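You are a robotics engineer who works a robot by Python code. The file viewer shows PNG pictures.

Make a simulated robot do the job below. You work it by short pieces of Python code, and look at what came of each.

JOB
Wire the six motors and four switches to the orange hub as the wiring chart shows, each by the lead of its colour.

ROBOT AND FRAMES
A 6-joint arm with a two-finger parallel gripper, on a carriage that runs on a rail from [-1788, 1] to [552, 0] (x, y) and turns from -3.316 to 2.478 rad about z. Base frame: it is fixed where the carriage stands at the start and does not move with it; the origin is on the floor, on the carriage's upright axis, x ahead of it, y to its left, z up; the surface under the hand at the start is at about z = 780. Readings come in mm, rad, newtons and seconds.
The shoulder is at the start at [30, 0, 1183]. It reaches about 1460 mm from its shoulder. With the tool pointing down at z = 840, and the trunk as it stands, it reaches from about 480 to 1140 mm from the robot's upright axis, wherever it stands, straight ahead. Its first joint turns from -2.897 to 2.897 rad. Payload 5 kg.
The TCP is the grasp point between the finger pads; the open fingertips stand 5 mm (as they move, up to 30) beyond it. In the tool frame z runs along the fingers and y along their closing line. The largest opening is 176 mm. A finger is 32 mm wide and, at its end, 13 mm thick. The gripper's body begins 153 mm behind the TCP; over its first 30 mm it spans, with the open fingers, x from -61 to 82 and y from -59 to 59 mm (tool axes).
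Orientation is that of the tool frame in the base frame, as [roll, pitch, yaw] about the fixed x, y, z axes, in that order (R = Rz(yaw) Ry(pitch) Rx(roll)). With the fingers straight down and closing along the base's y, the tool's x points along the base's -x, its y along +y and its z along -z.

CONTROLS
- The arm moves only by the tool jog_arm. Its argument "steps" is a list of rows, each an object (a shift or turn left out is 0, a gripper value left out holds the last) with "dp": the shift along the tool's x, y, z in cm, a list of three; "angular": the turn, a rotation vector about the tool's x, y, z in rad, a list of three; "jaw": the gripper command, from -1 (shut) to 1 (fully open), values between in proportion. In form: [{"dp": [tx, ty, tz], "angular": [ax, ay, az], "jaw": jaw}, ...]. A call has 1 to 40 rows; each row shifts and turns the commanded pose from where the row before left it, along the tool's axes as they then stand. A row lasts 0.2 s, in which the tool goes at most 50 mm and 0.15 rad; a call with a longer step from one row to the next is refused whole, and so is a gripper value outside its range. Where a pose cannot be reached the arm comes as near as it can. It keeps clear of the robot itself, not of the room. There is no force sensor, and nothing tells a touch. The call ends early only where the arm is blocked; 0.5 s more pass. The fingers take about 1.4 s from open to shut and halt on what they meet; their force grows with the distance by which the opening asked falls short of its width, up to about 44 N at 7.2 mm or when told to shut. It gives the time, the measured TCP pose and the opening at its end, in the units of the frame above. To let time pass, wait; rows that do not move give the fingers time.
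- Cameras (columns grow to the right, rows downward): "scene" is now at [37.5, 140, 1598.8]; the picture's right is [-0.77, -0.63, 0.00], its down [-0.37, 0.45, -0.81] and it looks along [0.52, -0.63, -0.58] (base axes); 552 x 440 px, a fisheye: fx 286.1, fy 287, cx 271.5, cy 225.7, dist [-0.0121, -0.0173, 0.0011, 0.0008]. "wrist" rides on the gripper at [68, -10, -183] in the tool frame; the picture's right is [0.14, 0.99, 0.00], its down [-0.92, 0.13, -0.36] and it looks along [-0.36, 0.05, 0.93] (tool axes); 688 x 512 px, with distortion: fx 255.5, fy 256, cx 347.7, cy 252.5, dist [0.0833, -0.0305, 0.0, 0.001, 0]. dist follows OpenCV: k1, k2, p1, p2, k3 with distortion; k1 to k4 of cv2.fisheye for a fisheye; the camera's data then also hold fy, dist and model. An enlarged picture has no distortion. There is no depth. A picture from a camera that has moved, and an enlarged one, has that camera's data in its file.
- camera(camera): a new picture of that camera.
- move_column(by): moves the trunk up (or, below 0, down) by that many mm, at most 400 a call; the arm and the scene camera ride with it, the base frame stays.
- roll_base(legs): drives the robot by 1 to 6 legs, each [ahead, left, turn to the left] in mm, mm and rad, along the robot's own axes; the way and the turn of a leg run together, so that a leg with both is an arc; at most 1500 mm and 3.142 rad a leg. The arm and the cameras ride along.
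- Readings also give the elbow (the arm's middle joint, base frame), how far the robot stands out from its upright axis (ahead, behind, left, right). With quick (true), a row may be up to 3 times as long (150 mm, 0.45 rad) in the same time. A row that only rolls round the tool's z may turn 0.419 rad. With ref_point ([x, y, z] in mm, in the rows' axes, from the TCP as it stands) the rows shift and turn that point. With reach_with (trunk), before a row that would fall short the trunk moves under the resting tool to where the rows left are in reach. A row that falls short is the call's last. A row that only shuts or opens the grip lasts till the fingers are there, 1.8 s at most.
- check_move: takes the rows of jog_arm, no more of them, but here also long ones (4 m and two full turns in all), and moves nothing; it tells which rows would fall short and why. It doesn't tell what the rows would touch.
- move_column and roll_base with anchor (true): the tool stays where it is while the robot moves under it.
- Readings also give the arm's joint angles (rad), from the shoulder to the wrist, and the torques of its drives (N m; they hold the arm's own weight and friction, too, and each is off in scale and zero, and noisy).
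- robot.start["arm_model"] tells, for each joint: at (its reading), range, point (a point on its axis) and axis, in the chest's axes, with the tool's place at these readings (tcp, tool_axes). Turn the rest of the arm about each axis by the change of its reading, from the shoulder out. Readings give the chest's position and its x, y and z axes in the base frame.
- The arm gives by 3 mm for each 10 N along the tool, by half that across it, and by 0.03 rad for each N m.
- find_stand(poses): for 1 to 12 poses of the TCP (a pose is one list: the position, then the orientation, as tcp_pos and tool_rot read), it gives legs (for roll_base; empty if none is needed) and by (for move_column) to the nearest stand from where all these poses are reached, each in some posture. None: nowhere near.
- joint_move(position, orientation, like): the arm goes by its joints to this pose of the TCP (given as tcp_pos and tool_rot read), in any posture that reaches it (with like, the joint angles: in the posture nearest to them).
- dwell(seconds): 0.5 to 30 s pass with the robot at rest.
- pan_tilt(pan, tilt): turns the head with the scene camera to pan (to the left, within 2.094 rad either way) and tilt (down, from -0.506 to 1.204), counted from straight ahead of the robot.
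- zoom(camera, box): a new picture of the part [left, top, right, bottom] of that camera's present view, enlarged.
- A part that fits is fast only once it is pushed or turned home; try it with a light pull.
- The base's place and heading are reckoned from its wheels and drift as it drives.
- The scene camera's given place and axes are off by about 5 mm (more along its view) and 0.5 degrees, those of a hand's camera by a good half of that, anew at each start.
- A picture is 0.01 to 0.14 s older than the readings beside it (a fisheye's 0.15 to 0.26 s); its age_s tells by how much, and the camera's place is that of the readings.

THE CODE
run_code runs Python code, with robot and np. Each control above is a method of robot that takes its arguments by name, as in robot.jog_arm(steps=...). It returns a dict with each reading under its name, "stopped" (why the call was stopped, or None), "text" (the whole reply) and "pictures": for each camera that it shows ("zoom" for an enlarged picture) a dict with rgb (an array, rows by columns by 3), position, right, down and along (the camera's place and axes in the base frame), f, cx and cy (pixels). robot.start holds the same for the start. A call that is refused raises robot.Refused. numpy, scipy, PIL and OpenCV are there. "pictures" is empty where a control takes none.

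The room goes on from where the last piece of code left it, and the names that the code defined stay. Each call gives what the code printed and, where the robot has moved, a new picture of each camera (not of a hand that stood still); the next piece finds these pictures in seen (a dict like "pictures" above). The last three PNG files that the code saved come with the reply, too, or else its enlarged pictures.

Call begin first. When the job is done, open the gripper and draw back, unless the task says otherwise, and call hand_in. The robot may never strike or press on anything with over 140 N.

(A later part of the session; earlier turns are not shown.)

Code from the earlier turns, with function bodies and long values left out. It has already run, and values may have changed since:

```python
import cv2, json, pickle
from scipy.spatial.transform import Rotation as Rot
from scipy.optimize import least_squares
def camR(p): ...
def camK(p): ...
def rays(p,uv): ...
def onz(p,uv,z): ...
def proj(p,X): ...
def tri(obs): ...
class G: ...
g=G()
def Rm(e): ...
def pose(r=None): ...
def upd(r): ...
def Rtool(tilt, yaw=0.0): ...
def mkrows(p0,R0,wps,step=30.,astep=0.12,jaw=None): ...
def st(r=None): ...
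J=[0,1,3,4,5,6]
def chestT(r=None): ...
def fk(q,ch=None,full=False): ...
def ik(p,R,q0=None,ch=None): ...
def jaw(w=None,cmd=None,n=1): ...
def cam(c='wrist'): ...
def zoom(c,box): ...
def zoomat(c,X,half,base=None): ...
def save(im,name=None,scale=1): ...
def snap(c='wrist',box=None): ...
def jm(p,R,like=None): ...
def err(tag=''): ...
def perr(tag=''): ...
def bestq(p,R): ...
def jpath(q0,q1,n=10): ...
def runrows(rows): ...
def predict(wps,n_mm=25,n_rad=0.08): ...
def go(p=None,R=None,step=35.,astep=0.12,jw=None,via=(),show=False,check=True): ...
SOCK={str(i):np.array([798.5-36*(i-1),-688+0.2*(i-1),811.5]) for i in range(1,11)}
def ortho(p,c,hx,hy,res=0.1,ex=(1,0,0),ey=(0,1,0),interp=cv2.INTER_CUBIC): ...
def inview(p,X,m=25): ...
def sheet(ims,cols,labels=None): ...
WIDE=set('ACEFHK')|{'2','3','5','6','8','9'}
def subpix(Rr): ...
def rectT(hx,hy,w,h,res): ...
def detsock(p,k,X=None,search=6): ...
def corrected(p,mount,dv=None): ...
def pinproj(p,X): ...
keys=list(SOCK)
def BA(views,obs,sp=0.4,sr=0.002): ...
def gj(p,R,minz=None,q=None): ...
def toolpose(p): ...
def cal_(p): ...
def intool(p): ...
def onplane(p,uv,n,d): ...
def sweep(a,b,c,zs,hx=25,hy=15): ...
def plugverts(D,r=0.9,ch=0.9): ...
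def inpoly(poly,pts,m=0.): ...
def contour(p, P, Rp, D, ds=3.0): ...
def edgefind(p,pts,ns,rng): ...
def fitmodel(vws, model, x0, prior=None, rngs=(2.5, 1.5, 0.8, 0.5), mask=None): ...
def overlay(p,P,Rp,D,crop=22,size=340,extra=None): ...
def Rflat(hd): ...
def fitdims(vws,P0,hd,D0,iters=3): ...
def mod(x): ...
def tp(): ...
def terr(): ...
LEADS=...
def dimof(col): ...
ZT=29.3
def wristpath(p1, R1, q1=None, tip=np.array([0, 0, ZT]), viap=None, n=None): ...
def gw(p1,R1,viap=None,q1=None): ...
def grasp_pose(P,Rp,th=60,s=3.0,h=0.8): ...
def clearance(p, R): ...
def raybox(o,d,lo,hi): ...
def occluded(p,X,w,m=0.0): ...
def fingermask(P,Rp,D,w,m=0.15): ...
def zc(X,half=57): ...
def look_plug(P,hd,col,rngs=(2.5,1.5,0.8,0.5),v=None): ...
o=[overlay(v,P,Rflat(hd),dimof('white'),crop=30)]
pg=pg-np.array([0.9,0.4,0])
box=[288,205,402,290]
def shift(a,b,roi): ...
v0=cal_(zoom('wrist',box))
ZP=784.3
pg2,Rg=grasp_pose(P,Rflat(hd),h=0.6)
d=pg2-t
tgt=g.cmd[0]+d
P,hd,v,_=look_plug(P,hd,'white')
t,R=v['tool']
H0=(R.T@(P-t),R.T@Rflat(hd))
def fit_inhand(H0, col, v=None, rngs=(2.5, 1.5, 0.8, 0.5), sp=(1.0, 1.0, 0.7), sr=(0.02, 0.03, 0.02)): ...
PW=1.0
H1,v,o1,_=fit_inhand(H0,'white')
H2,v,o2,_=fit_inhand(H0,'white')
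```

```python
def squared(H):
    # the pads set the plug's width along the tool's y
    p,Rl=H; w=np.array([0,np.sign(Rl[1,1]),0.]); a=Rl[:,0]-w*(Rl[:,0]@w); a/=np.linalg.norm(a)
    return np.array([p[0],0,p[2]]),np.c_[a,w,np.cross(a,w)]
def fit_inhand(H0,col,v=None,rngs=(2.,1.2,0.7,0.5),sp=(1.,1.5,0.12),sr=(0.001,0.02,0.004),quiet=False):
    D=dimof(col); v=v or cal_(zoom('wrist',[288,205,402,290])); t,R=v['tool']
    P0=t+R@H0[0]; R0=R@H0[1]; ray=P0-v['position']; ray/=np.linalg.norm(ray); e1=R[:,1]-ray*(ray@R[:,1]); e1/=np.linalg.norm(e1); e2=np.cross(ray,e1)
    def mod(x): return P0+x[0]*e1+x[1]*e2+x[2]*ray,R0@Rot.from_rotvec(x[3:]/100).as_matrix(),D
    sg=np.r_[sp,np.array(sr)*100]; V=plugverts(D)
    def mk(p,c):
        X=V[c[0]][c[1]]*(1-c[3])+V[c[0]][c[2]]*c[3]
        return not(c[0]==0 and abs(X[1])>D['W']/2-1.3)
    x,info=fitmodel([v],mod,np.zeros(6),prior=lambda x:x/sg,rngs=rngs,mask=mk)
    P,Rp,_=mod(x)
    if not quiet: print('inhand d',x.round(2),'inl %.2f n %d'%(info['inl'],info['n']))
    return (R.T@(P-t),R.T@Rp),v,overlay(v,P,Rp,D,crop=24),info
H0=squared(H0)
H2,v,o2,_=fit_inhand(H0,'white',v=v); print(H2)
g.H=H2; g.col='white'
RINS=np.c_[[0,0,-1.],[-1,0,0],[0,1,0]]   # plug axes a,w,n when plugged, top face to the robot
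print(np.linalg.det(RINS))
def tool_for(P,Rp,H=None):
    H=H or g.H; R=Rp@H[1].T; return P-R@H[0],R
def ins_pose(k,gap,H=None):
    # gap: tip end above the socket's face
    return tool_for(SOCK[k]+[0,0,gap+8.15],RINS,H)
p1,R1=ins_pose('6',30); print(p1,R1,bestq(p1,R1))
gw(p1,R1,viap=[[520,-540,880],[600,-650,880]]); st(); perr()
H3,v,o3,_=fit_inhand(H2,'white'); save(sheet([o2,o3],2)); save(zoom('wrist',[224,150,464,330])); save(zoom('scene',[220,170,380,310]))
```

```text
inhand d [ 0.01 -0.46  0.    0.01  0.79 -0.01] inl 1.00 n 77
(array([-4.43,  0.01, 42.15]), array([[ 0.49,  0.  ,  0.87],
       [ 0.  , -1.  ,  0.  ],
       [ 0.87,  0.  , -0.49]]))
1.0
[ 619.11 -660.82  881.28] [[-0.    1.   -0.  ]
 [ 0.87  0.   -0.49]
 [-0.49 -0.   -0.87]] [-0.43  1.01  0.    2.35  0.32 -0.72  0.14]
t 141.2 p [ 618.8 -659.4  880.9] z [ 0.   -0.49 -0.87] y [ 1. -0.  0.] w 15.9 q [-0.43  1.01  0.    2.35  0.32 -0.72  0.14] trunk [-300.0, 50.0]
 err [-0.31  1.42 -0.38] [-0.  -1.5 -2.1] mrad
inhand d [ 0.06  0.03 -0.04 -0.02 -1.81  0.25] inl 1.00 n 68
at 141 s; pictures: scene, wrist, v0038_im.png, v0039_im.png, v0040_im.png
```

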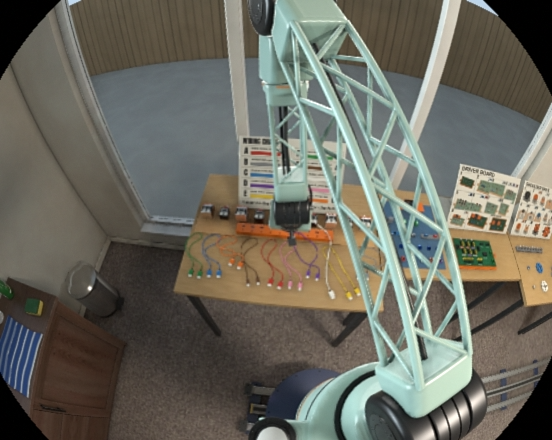

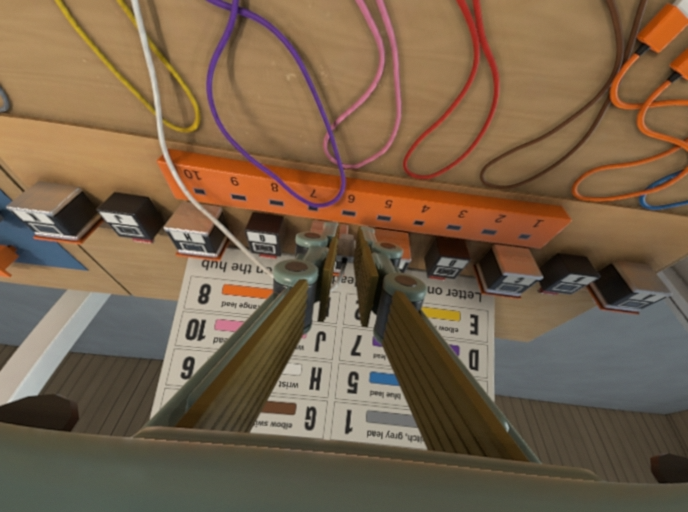

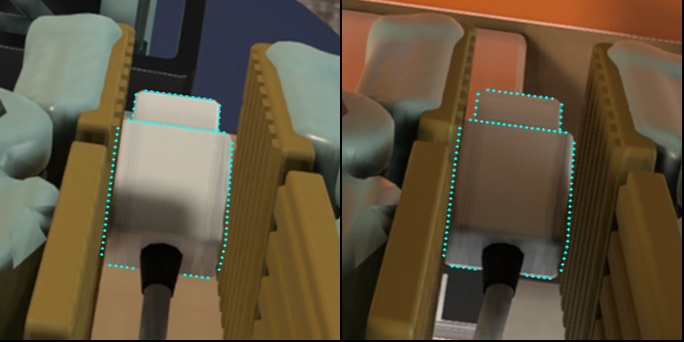

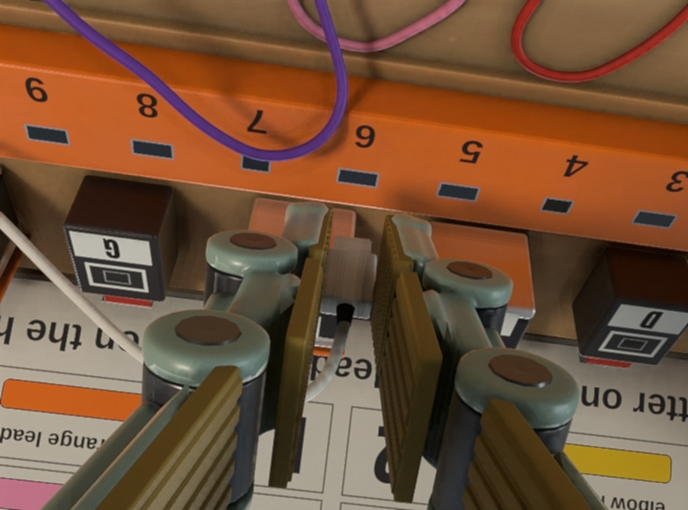

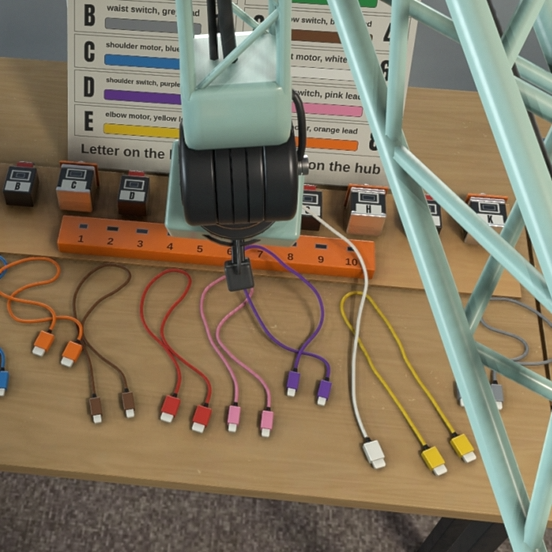

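```python
USED=set()
def applyc(v,dv):
    q=dict(v); Rd=Rot.from_rotvec(dv[3:]).as_matrix(); q['position']=v['position']+dv[:3]
    for a in('right','down','along'): q[a]=Rd@v[a]
    t,R=v['tool']; q['tool']=(q['position']+Rd@(t-v['position']),Rd@R); return q
def localize(vlist,only=None,quiet=False,sr=0.002):
    ob=[]
    for v in vlist:
        for k in keys:
            if k in USED or (only and k not in only) or not inview(v,SOCK[k],22): continue
            ex,ey=(9,5) if k.isdigit() else (13,8)
            if occluded(v,SOCK[k]+np.array([[sx*ex,sy*ey,0] for sx in(-1,0,1) for sy in(-1,1)]),g.r['width']).any(): continue
            X,s_=detsock(v,k,search=4)
            if s_>(0.92 if k.isdigit() else 0.8): ob.append((v,k,proj(v,X)[0]))
    if not ob: return None,[]
    def f(x):
        return np.concatenate([(pinproj(applyc(v,x),SOCK[k])[0]-uv)/v['f']*np.linalg.norm(SOCK[k]-v['position'])/0.05 for v,k,uv in ob]+[x[:3]/0.8,x[3:]/sr])
    s=least_squares(f,np.zeros(6),x_scale=[1,1,1,.005,.005,.005],loss='soft_l1')
    if not quiet: print('loc',[o[1] for o in ob],s.x[:3].round(2),(s.x[3:]*1000).round(1),'res mm %.3f'%(np.abs(s.fun[:-6]).max()*0.05))
    return s.x,[o[1] for o in ob]
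def plugworld(v,H=None):
    H=H or g.H; t,R=v['tool']; return t+R@H[0],R@H[1]
def state(k,v):
    P,Rp=plugworld(v); tip=P+Rp[:,0]*8.15
    return tip-SOCK[k],Rot.from_matrix(Rp@RINS.T).as_rotvec()
BOXW=[224,150,464,330]; BOXN=[288,195,402,280]
def look_ins(k,quiet=False):
    vw=cal_(zoom('wrist',BOXW)); vn=cal_(zoom('wrist',BOXN))
    dv,used=localize([vw,vn],quiet=quiet)
    if dv is not None: vw=applyc(vw,dv); vn=applyc(vn,dv)
    d,r=state(k,vn)
    if not quiet: print(k,'tip off',d.round(2),'rot mrad',(r*1000).round(1))
    return d,r,vw,vn,used
def sockpts(k):
    w=(14 if k in WIDE else 10)/2; h=6.5/2
    return SOCK[k]+np.array([[x,y,0] for x in np.linspace(-w,w,9) for y in(-h,h)]+[[x,y,0] for x in(-w,w) for y in np.linspace(-h,h,5)])
def bright(im,gam=0.6): return (255*(im/255.)**gam).astype(np.uint8)
def ov_ins(k,vn,crop=24):
    P,Rp=plugworld(vn); q=dict(vn); q['rgb']=bright(vn['rgb']); return overlay(q,P,Rp,dimof(g.col),crop=crop,extra=sockpts(k))
def correct(k,d,r,gap,step=10,rot=True):
    p,R=g.cmd; tipc=p+R@(g.H[0]+g.H[1][:,0]*8.15)
    R2=Rot.from_rotvec(-r).as_matrix()@R if rot else R
    tip2=tipc+np.array([0,0,gap])-d
    go(tip2-R2@(g.H[0]+g.H[1][:,0]*8.15),R2,step=step,check=False)
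d,r,vw,vn,u=look_ins('6'); o=[ov_ins('6',vn,30)]
correct('6',d,r,10)
d,r,vw,vn,u=look_ins('6'); o.append(ov_ins('6',vn))
correct('6',d,r,2,rot=False)
d,r,vw,vn,u=look_ins('6'); o.append(ov_ins('6',vn))
print(g.r['joint torques'])
save(sheet(o,3)); save(bright(vn['rgb']))
```

```text
loc ['3', '4', '5', '6', '8', '9', 'D', 'G', '5', '6'] [-0.38 -0.6  -0.25] [-1.   1.2 -1.9] res mm 0.073
6 tip off [ 0.24  0.1  30.17] rot mrad [-0.3 -1.6 -0.9]
loc ['4', '8', 'D', 'G'] [-1.01 -0.78  0.03] [0.2 0.8 0.2] res mm 0.020
6 tip off [0.34 0.23 9.24] rot mrad [ 0.3 -2.2 -1.2]
loc ['4', '8', 'D', 'G'] [ 0.17 -0.12  0.1 ] [-0.3  1.2  0.5] res mm 0.018
6 tip off [0.29 0.3  1.79] rot mrad [ 0.5 -1.9 -1.2]
[2.31, -63.41, 2.18, 0.02, -0.54, -2.23, 0.16]
at 143 s; pictures: scene, wrist, v0041_im.png, v0042_im.png
```

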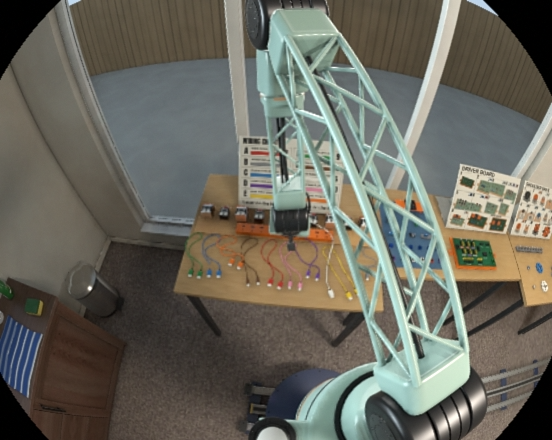

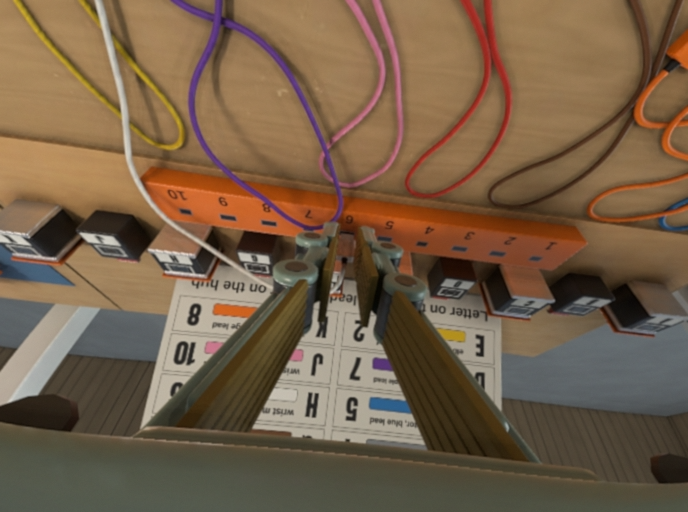

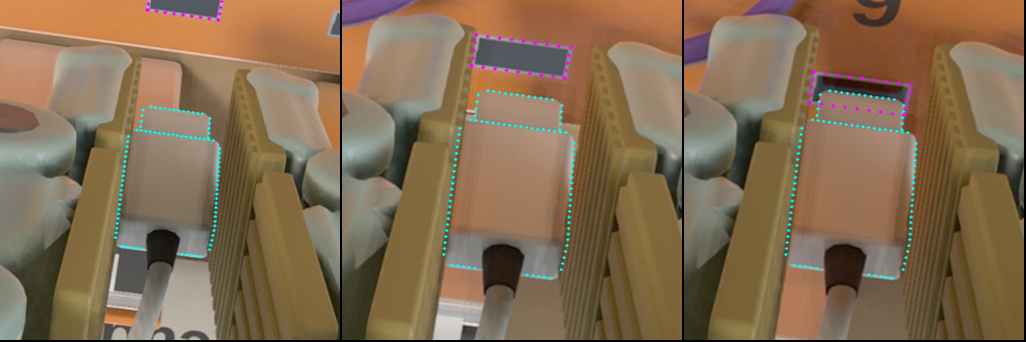

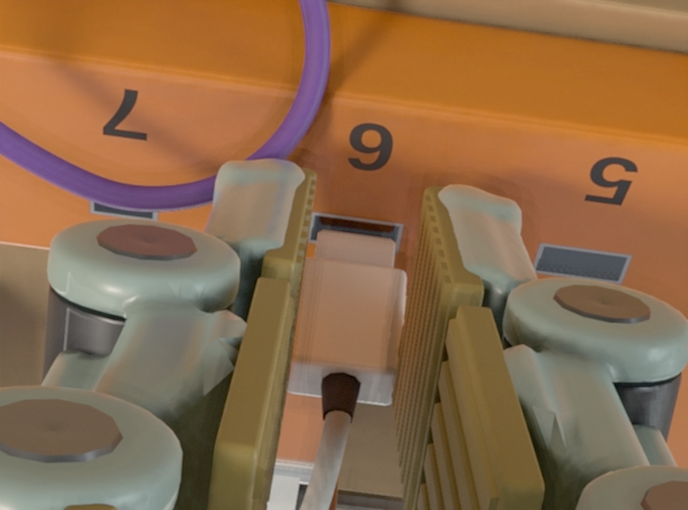

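```python
def jac(q):
    p,R=fk(q); Jm=np.zeros((6,6))
    for c,i in enumerate(J):
        q2=np.array(q,float);q2[i]+=1e-4;p2,R2=fk(q2)
        Jm[:3,c]=((p2+R2@g.H[0])-(p+R@g.H[0]))/1e-4/1000; Jm[3:,c]=Rot.from_matrix(R2@R.T).as_rotvec()/1e-4
    return Jm
def tq(): return np.array(g.r['joint torques'])[J]
TQS=np.array([0.25,0.6,0.35,0.12,0.08,0.06])
def force(t0):
    Jm=jac(np.array(g.r['joint angles']))[:3].T
    return -np.linalg.lstsq(Jm/TQS[:,None],(tq()-t0)/TQS,rcond=None)[0]
correct('6',d,r,1.0,rot=False); t0=tq(); o=[]
for i in range(6):
    go(g.cmd[0]+[0,0,-1.5],check=False)
    d,r,vw,vn,u=look_ins('6',quiet=True); print(round(1-1.5*(i+1),1),d,(r*1000).round(0),'F',force(t0),tq()-t0); o.append(ov_ins('6',vn))
    if force(t0)[2]>14: break
save(sheet(o,3)); save(bright(vn['rgb']))
```

```text
-0.5 [ 0.27  0.2  -0.16] [ 0. -2. -1.] F [-0.16 -0.48 -0.79] [-0.23  0.34  0.5  -0.08 -0.06  0.16]
-2.0 [ 0.35  0.08 -0.98] [ 2. -2. -1.] F [0.15 2.2  0.72] [ 0.59  0.18 -1.15  0.05 -0.62 -0.02]
-3.5 [-0.1   0.06 -0.84] [ 2. -2. -2.] F [-0.1   0.92  2.65] [ 0.04  0.67 -0.82  0.06  0.25 -0.05]
-5.0 [ 0.31  0.14 -2.19] [ 2. -2. -1.] F [-0.13  2.    2.27] [ 0.47  1.08 -0.96 -0.12 -0.27  0.09]
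-6.5 [ 0.42  0.14 -2.83] [-4. -2. -1.] F [-0.06  1.14  6.57] [ 0.05  5.07  0.13 -0.07  0.79  0.03]
-8.0 [ 0.27  0.15 -3.86] [-6. -2. -2.] F [-0.31  0.3   7.86] [-0.18  6.15  0.78 -0.27  1.29  0.1 ]
at 146 s; pictures: scene, wrist, v0043_im.png, v0044_im.png
```

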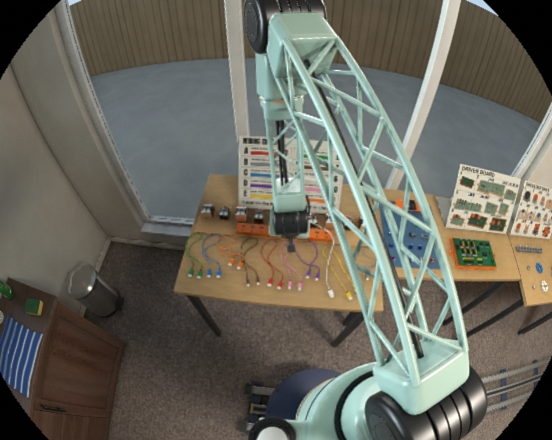

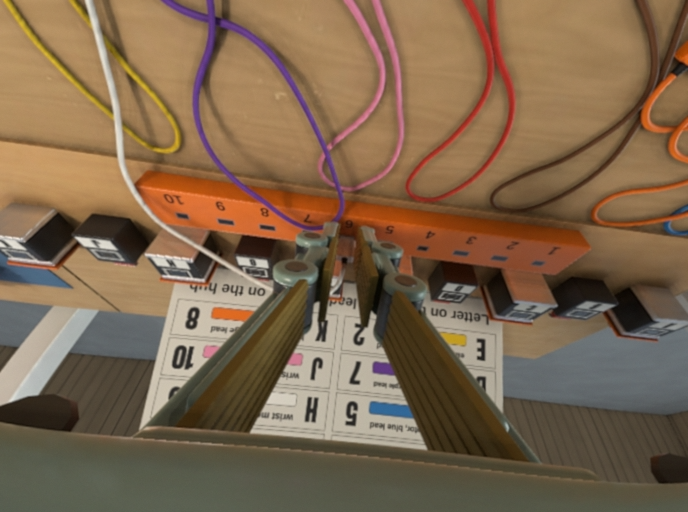

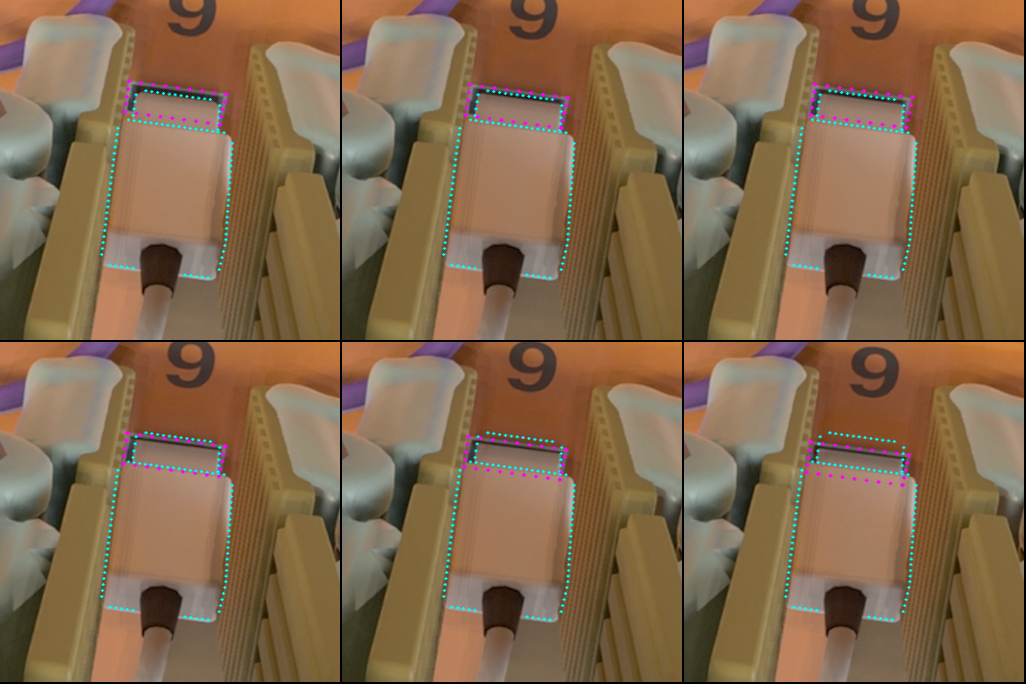

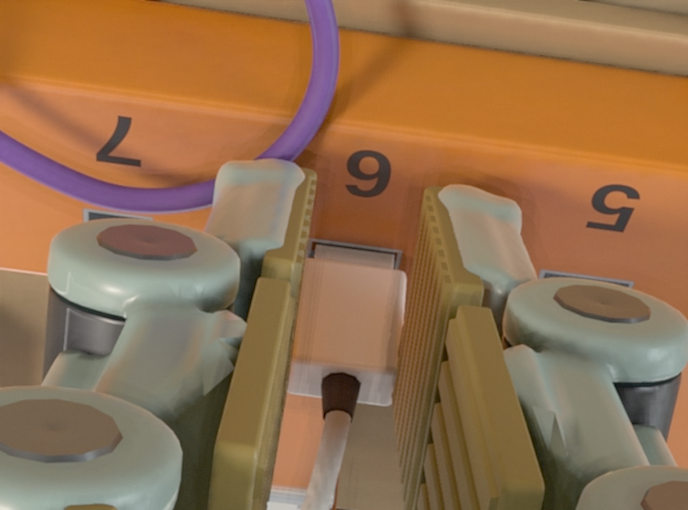

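```python
o=[]
for i in range(6):
    go(g.cmd[0]+[0,0,-1.5],check=False)
    d,r,vw,vn,u=look_ins('6',quiet=True); print(round(-8-1.5*(i+1),1),d,(r*1000).round(0),'F',force(t0),tq()-t0); o.append(ov_ins('6',vn))
    if force(t0)[2]>22: break
save(sheet(o,3)); save(bright(vn['rgb']))
```

```text
-9.5 [ 0.26  0.08 -4.3 ] [-6. -2. -2.] F [-1.16  0.57 10.01] [-0.78  6.79  0.2  -0.43  1.61  0.07]
-11.0 [ 0.34  0.24 -6.16] [-6. -1. -3.] F [-0.29 -0.57  7.75] [-0.34  6.09  1.23 -0.28  1.58  0.06]
-12.5 [ 0.3   0.21 -7.95] [-5. -1. -1.] F [-0.29 -0.24  9.41] [-0.24  6.92  1.1  -0.31  1.8   0.02]
go err [0.51 0.06 4.61] [-1.3 -1.2 -3. ] mrad
-14.0 [ 0.2  -0.05 -8.33] [-5.  0. -1.] F [-0.82  3.17 13.87] [-0.07  9.1  -0.91 -0.32  1.46  0.05]
go err [0.51 0.06 5.71] [-3.3 -1.2 -2. ] mrad
-15.5 [ 0.21 -0.07 -8.68] [-6.  1. -0.] F [-0.6   2.2  14.39] [-0.04  9.19 -0.36 -0.34  1.93  0.06]
go err [0.31 0.56 7.71] [-7.3 -3.1  0.1] mrad
-17.0 [ 0.32  0.17 -8.46] [-6. -1.  1.] F [ 1.51  2.92 20.48] [ 1.32 14.83  0.8   0.16  2.91  0.14]
at 149 s; pictures: scene, wrist, v0045_im.png, v0046_im.png
```

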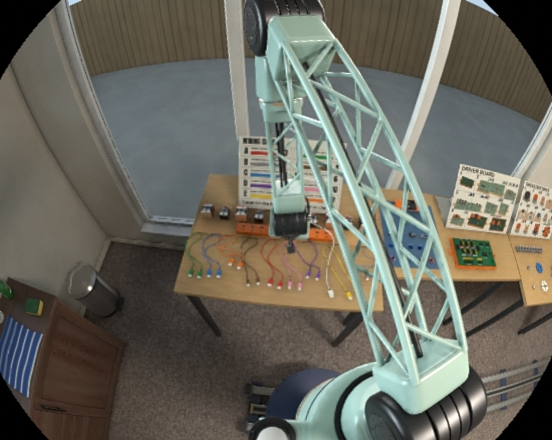

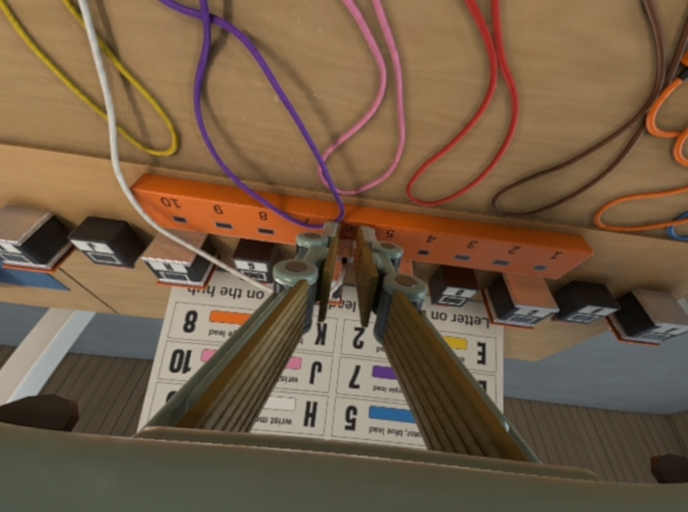

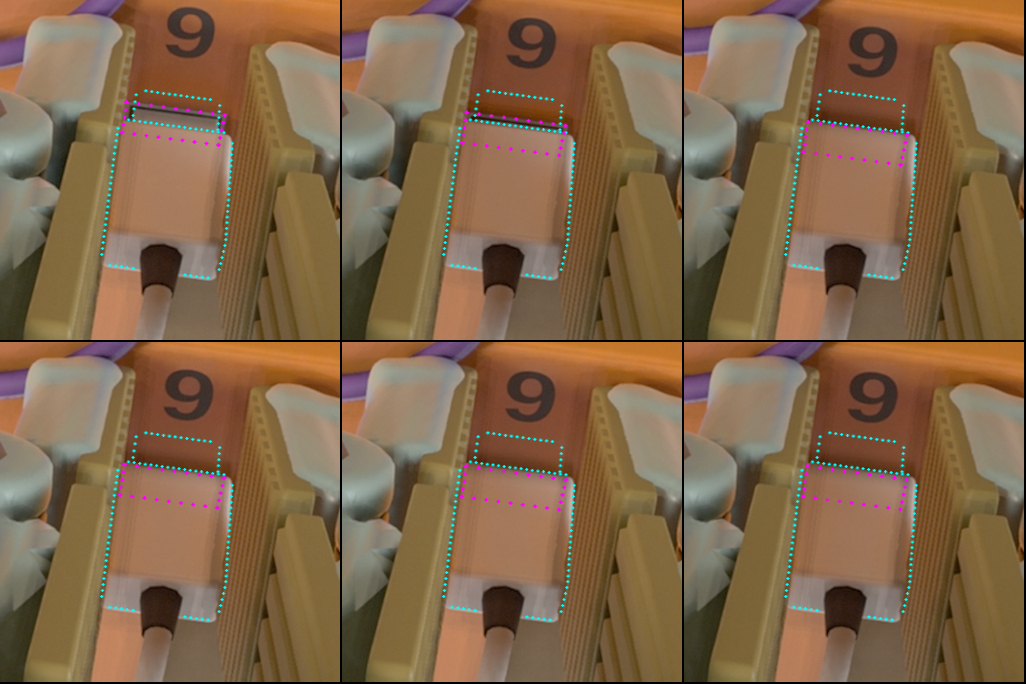

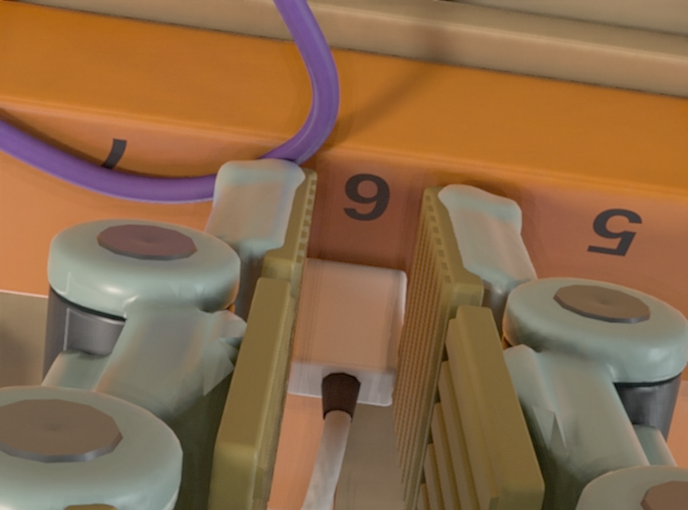

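```python
for dz in [8.5,2.0]:
    go(g.cmd[0]+[0,0,dz],step=3,check=False)
    d,r,vw,vn,u=look_ins('6',quiet=True); print(dz,d,'F',force(t0))
go(g.cmd[0]+[0,0,-2],check=False)
jaw(22); USED.add('6')
p,R=g.cmd; go(p-R[:,2]*30,step=8); go(p-R[:,2]*50+[0,45,10],step=15)
save(bright(zoom('wrist',[264,190,424,310])['rgb'],0.8))
go([560,-560,990],Rtool(-10),check=False) if False else None
gw([560,-540,1000],Rtool(5)); jaw(120)
save(zoom('scene',[220,170,390,310]))
```

```text
8.5 [ 0.21  0.12 -8.5 ] F [ 3.54 -0.14 -5.15]
2.0 [ 0.24  0.23 -8.27] F [ 1.68 -0.11 -6.11]
at 159 s; pictures: scene, wrist, v0047_im.png, v0048_im.png
```

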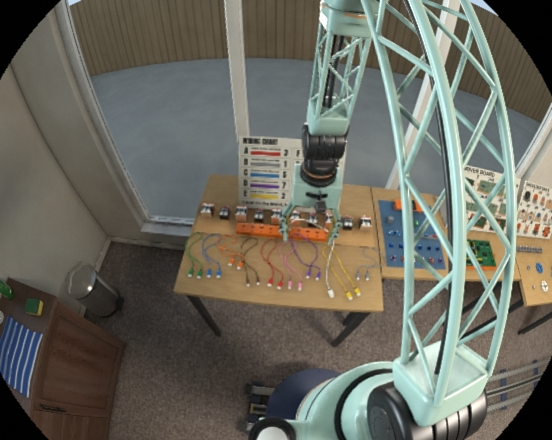

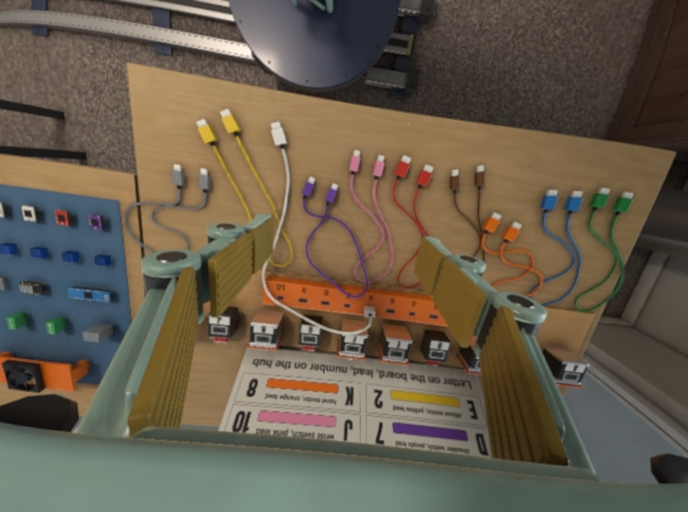

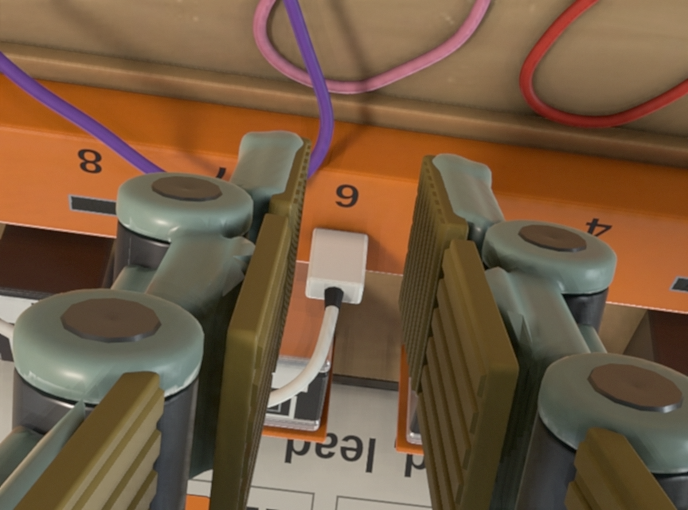

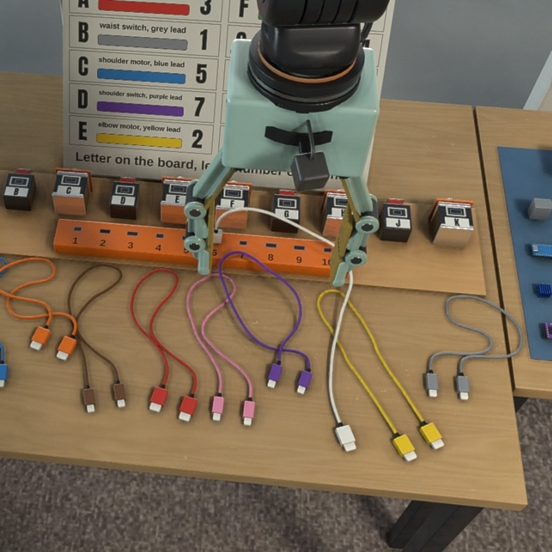

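```python
def tablemap(vlist,x0=240,x1=1030,y0=-800,y1=-370,res=0.6,z=788.):
    c=[(x0+x1)/2,(y0+y1)/2,z]; out=None;best=None
    for v in vlist:
        o=ortho(v,c,(x1-x0)/2,(y1-y0)/2,res,interp=cv2.INTER_LINEAR); ny,nx=o.shape[:2]
        xs=c[0]+(np.arange(nx)-(nx-1)/2)*res; ys=c[1]-(np.arange(ny)-(ny-1)/2)*res
        XX,YY=np.meshgrid(xs,ys); sc=-np.hypot(XX-v['position'][0],0.3*(YY-v['position'][1]))
        val=cv2.erode((o.sum(2)>0).astype(np.uint8),np.ones((3,3)))>0
        sub=np.c_[XX[::4,::4].ravel(),YY[::4,::4].ravel(),np.full(XX[::4,::4].size,z)]
        occ=cv2.resize(occluded(v,sub,v['w'],2).reshape(XX[::4,::4].shape).astype(np.uint8),(nx,ny))>0
        sc=np.where(val,sc-1e3*occ,-1e9)
        if out is None: out=o;best=sc
        else: mk=sc>best; out[mk]=o[mk]; best=np.maximum(best,sc)
    return dict(rgb=out,xs=xs,ys=ys,res=res)
COL={'red':(190,35,30),'grey':(125,128,130),'blue':(45,110,180),'purple':(105,45,150),'yellow':(225,185,35),'green':(35,125,55),'brown':(110,68,45),'white':(225,222,210),'pink':(215,120,155),'orange':(225,110,35)}
def colmask(rgb,col):
    hsv=cv2.cvtColor(cv2.GaussianBlur(rgb,(0,0),0.8),cv2.COLOR_RGB2HSV).astype(float); h,s,v=hsv[...,0]*2,hsv[...,1]/255,hsv[...,2]/255
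    return {'red':((h<10)|(h>350))&(s>0.65),'blue':(h>195)&(h<225)&(s>0.5),'purple':(h>255)&(h<295)&(s>0.4),'yellow':(h>40)&(h<58)&(s>0.7),
     'green':(h>110)&(h<160)&(s>0.4),'brown':(h>8)&(h<27)&(s>0.4)&(s<0.72)&(v<0.52),'white':(s<0.25)&(v>0.6),'pink':(h>320)&(h<352)&(s>0.25)&(s<0.62),
     'orange':(h>15)&(h<31)&(s>0.72),'grey':(s<0.16)&(v<0.66)&(v>0.22)}[col]
def findplugs(M,col,ymin=-650):
    res=M['res']; mk=colmask(M['rgb'],col).astype(np.uint8); mk[M['ys']<ymin]=0; mk[M['ys']>-385]=0
    mk=cv2.morphologyEx(mk,cv2.MORPH_CLOSE,np.ones((3,3)))
    k=int(7.5/res)|1; mk=cv2.morphologyEx(mk,cv2.MORPH_OPEN,cv2.getStructuringElement(cv2.MORPH_ELLIPSE,(k,k)))
    n,lab,stt,cen=cv2.connectedComponentsWithStats(mk); out=[]; D=dimof(col)
    hsv=cv2.cvtColor(M['rgb'],cv2.COLOR_RGB2HSV).astype(float)
    for i in range(1,n):
        ar=stt[i,4]*res*res
        if not(130<ar<650): continue
        pts=np.argwhere(lab==i)[:,::-1].astype(np.float32); (cx,cy),(w,h),ang=cv2.minAreaRect(pts); best=None
        for j in range(4):
            t=np.radians(ang+90*j); a=np.array([np.cos(t),np.sin(t)]); ln=(w if j%2==0 else h)*res; wd=(h if j%2==0 else w)*res
            def at(s,lat=0): u=np.array([cx,cy])+(a*s+np.array([-a[1],a[0]])*lat)/res; return hsv[int(np.clip(round(u[1]),0,hsv.shape[0]-1)),int(np.clip(round(u[0]),0,hsv.shape[1]-1))]
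            dark=min(at(-ln/2-s_,l)[2] for s_ in(1.5,3,4.5) for l in(-1.5,0,1.5)); tip=np.mean([at(ln/2+(3 if ln<25 else -3),l) for l in(-2,0,2)],0)
            sc=-dark+tip[2]*0.5-tip[1]+3*(ln-wd)
            if best is None or sc>best[0]: best=(sc,a,ln,wd)
        sc,a,ln,wd=best; aw=np.array([a[0],-a[1]]); c=np.array([M['xs'][0]+cx*res,M['ys'][0]-cy*res])
        Pp=c+aw*(10 if ln<25 else ln/2-8.5); out.append((np.r_[Pp,ZP],np.degrees(np.arctan2(-aw[0],aw[1])),round(sc),round(ln,1),round(wd,1)))
    return out
def showmap(M,found=None):
    im=M['rgb'].copy(); res=M['res']
    def px(X): return (int((X[0]-M['xs'][0])/res),int((M['ys'][0]-X[1])/res))
    for x in range(300,1001,100): cv2.putText(im,str(x),(px([x,0])[0]-14,12),0,0.45,(0,255,255),1); cv2.line(im,(px([x,0])[0],14),(px([x,0])[0],24),(0,255,255),1)
    for y in range(-400,-801,-50): cv2.putText(im,str(y),(10,px([0,y])[1]+4),0,0.45,(0,255,255),1); cv2.line(im,(0,px([0,y])[1]),(9,px([0,y])[1]),(0,255,255),1)
    for col,L in (found or {}).items():
        for f in L: cv2.arrowedLine(im,px(f[0]+Rflat(f[1])[:,0]*10),px(f[0]+Rflat(f[1])[:,0]*28),(0,255,255),1,tipLength=0.3)
    return im
def overview(cols=None,x=None):
    if g.r['width']<170: jaw(cmd=1)
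    x=np.clip(g.cmd[0][0],560,700) if x is None else x
    gw([x,-570,1010],Rtool(8))
    a=cal_(cam()); vl=[]
    for X in ([340,-530,785],[535,-530,785],[730,-530,785],[930,-530,785],[500,-720,800],[760,-720,800]):
        v=cal_(zoomat('wrist',X,125,a)); v['w']=g.r['width']; vl.append(v)
    a['w']=g.r['width']; M=tablemap(vl); M2=tablemap([a]); e=M['rgb'].sum(2)==0; M['rgb'][e]=M2['rgb'][e]
    found={c:findplugs(M,c) for c in (cols or LEADS)}
    for c,L in found.items():
        if L: print(c,[(f[0][:2].round(0).tolist(),round(f[1]),)+f[2:] for f in L])
    g.M=M; g.found=found; save(showmap(M,found)); return found
found=overview(x=620)
```

```text
red [([636.0, -455.0], -13, 54, 19.3, 14.6), ([671.0, -463.0], -11, 56, 19.4, 14.9)]
grey [([499.0, -389.0], 90, -23, 19.2, 7.8), ([317.0, -514.0], 0, 68, 21.0, 15.6), ([352.0, -514.0], 0, 62, 20.4, 15.6), ([862.0, -599.0], -118, -64, 22.5, 9.6), ([883.0, -611.0], -117, -40, 22.8, 7.2)]
blue [([896.0, -472.0], 0, 51, 20.4, 19.2), ([859.0, -475.0], 4, 45, 20.2, 18.7)]
purple [([504.0, -504.0], -18, 69, 19.5, 12.9), ([539.0, -507.0], -18, 66, 19.0, 12.1)]
green [([931.0, -463.0], 0, 39, 21.0, 19.8), ([966.0, -464.0], 0, 34, 20.4, 20.4)]
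brown [([747.0, -455.0], 18, 59, 19.7, 13.5), ([713.0, -464.0], 17, 66, 19.6, 12.9)]
white [([492.0, -390.0], -90, 71, 28.2, 8.4), ([450.0, -439.0], 21, 86, 27.2, 16.6)]
pink [([564.0, -457.0], 0, 74, 20.4, 12.0), ([600.0, -460.0], 0, 71, 20.4, 11.4)]
orange [([789.0, -518.0], -14, 45, 20.2, 18.3), ([823.0, -528.0], -14, 41, 19.6, 19.1)]
at 161 s; pictures: scene, wrist, v0049_im.png
```

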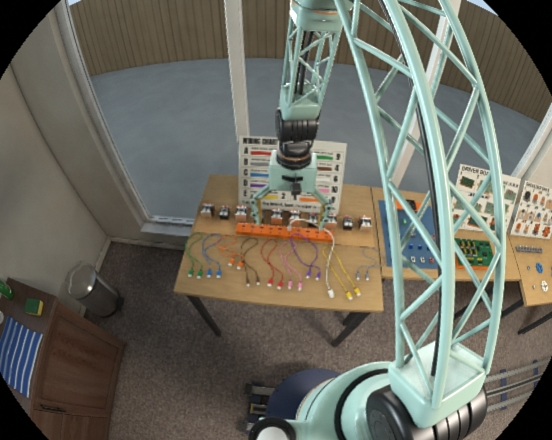

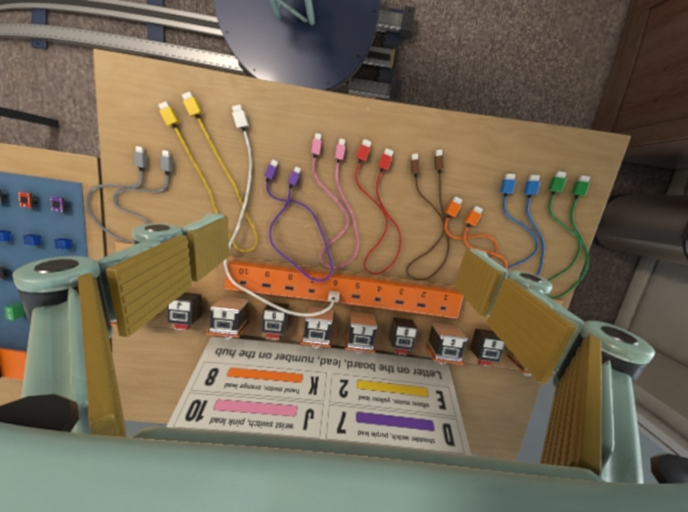

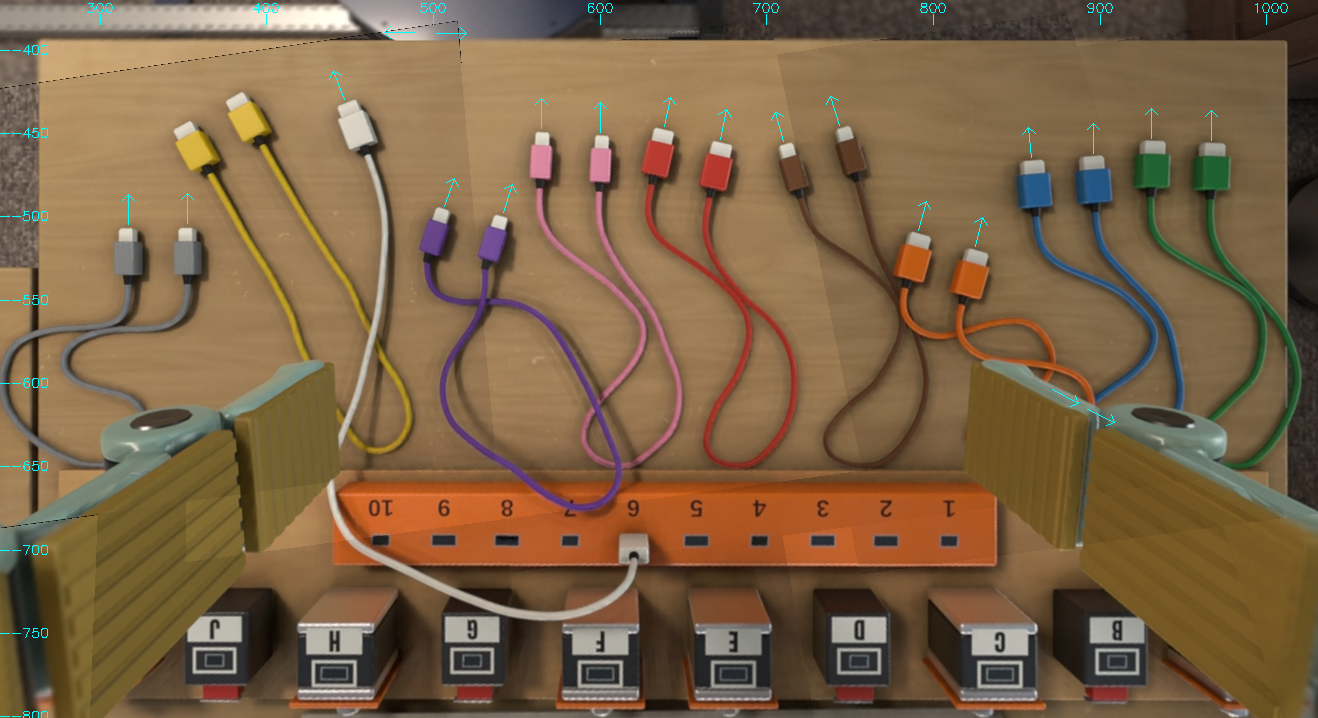

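```python
_cm=colmask
def colmask(rgb,col):
    if col=='yellow':
        hsv=cv2.cvtColor(cv2.GaussianBlur(rgb,(0,0),0.8),cv2.COLOR_RGB2HSV).astype(float); h,s,v=hsv[...,0]*2,hsv[...,1]/255,hsv[...,2]/255
        return (h>40)&(h<58)&(s>0.6)&(v>0.58)
    return _cm(rgb,col)
def overview(cols=None,x=None,z=1020,viap=None):
    x=np.clip(g.cmd[0][0],540,720) if x is None else x
    gw([x,-640,z],Rtool(-10),viap=viap)
    if g.r['width']<170: jaw(cmd=1)
    a=cal_(cam()); vl=[]
    for X in ([340,-530,785],[535,-530,785],[730,-530,785],[930,-530,785],[500,-720,800],[760,-720,800]):
        v=cal_(zoomat('wrist',X,125,a)); v['w']=g.r['width']; vl.append(v)
    a['w']=g.r['width']; M=tablemap(vl); M2=tablemap([a]); e=cv2.dilate((M['rgb'].sum(2)==0).astype(np.uint8),np.ones((5,5)))>0; M['rgb'][e]=M2['rgb'][e]
    found={c:[f for f in findplugs(M,c) if f[0][1]<-396 and f[4]>9.8] for c in (cols or LEADS)}
    for c,L in found.items():
        if L: print(c,[(f[0][:2].round(0).tolist(),round(f[1]),)+f[2:] for f in L])
    g.M=M; g.found=found; save(showmap(M,found)); return found
def denoise(v):
    t,R=v['tool']; zt=(2*g.cmd[0][2]+pose()[0][2]+t[2])/4
    return applyc(v,np.array([0,0,zt-t[2],0,0,0]))
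def approach(P,hd,col,th=60,s=3.0,high=80,margin=8,viap=None):
    D=dimof(col); P=np.r_[P[:2],ZP]; pg,Rg=grasp_pose(P,Rflat(hd),th,s,0.6)
    cl=clearance(pg,Rg); print('clearance',cl)
    if min(cl[:2])<12: raise RuntimeError('too near the chart')
    jaw(D['W']+margin)
    gw(pg+[0,0,high],Rg,viap=viap); go(pg+[0,0,22],step=20)
    P,hd,v,info=look_plug(P,hd,col,rngs=(4,2.5,1.5,0.8,0.5),v=denoise(zc(P))); g.ov=[overlay(v,P,Rflat(hd),D,crop=30)]
    g.pk=dict(P=P,hd=hd,col=col,th=th,s=s); g.col=col
    if info['inl']<0.7: save(sheet(g.ov,3)); save(v); raise RuntimeError('poor fit')
def grab(lift=40):
    k=g.pk; P,hd,col,th,s=k['P'],k['hd'],k['col'],k['th'],k['s']; D=dimof(col)
    pg,Rg=grasp_pose(P,Rflat(hd),th,s,0.6); go(pg+[0,0,9],Rg,step=10,check=False); t0=tq()
    for dz in (2.5,0):
        P,hd,v,info=look_plug(P,hd,col,v=denoise(zc(P)))
        if info['inl']<0.7: g.ov.append(overlay(v,P,Rflat(hd),D,crop=30)); save(sheet(g.ov,3)); save(v); raise RuntimeError('poor fit')
        pg,Rg=grasp_pose(P,Rflat(hd),th,s,0.6); tgt=g.cmd[0]+pg-v['tool'][0]; tgt[2]=pg[2]+dz
        go(tgt,Rg,step=5,check=False)
    dt=tq()-t0
    if np.hypot(dt[3],dt[4])>1.2: print('touching?',dt)
    P,hd,v,info=look_plug(P,hd,col,v=denoise(zc(P))); t,R=v['tool']; H0=(R.T@(P-t),R.T@Rflat(hd)); g.ov.append(overlay(v,P,Rflat(hd),D,crop=30))
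    print('in tool',H0[0],'want',Rg.T@(P-grasp_pose(P,Rflat(hd),th,s,0.6)[0]),'dtq',dt)
    jaw(max(0,D['W']-10)); print('width',g.r['width'])
    if abs(g.r['width']-D['W'])>1.0: save(sheet(g.ov,3)); save(zc(P)); raise RuntimeError('width off')
    H0=squared(H0); H1,v,o1,i1=fit_inhand(H0,col)
    go(g.cmd[0]+[0,0,lift],step=12,check=False)
    H2,v,o2,i2=fit_inhand(H0,col); g.ov.append(o2); g.H=H2 if i2['inl']>=i1['inl']-0.1 else H1; g.H0=H0
    print('H',g.H[0],'pitch %.1f'%np.degrees(np.arctan2(g.H[1][2,0],g.H[1][0,0])))
def hover(k,viap=None,gap=30):
    p1,R1=ins_pose(k,gap); gw(p1,R1,viap=viap)
    H3,v,o3,i3=fit_inhand(g.H,g.col,sr=(0.001,0.008,0.004)); g.H3=H3
    d,r,vw,vn,u=look_ins(k); g.ov.append(ov_ins(k,vn,34)); g.last=(d,r); g.k=k
    save(sheet(g.ov,4)); save(bright(vw['rgb'],0.8))
f=found['white'][-1]
approach(f[0],f[1],'white'); grab()
hover('H',viap=[[450,-560,890],[457,-700,900]])
save(zoom('scene',[220,170,390,310]))
```

```text
clearance (124, 95, array([ 520.9 , -623.45,  832.83]), array([ 554.79, -711.55,  887.33]))
plug [ 449.17 -438.3    21.12] inl 1.00 n 158 free dz 0.11
plug [ 449.53 -438.28   21.02] inl 0.99 n 156 free dz -0.25
plug [ 449.43 -437.24   21.04] inl 1.00 n 155 free dz 0.37
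plug [ 448.83 -437.85   21.19] inl 0.97 n 152 free dz 0.30
in tool [-4.09  0.81 41.94] want [-4.34 -0.09 42.2 ] dtq [ 0.66 -1.06 -0.18 -0.04  0.05  0.03]
width 15.9
inhand d [ 0.23  0.04  0.    0.   -0.38 -0.08] inl 1.00 n 76
inhand d [ 0.25 -0.    0.07 -0.    0.08 -0.04] inl 1.00 n 76
H [-4.1   0.26 42.  ] pitch 59.9
inhand d [-0.19 -0.06 -0.02 -0.   -0.61  0.38] inl 0.94 n 67
loc ['G', 'H', 'J', 'H'] [-0.28  0.16  0.6 ] [-0.5  0.4  0.4] res mm 0.057
H tip off [ 0.31  1.44 31.45] rot mrad [-1.5 -0.4  2. ]
at 177 s; pictures: scene, wrist, v0050_im.png, v0051_im.png, v0052_im.png
```

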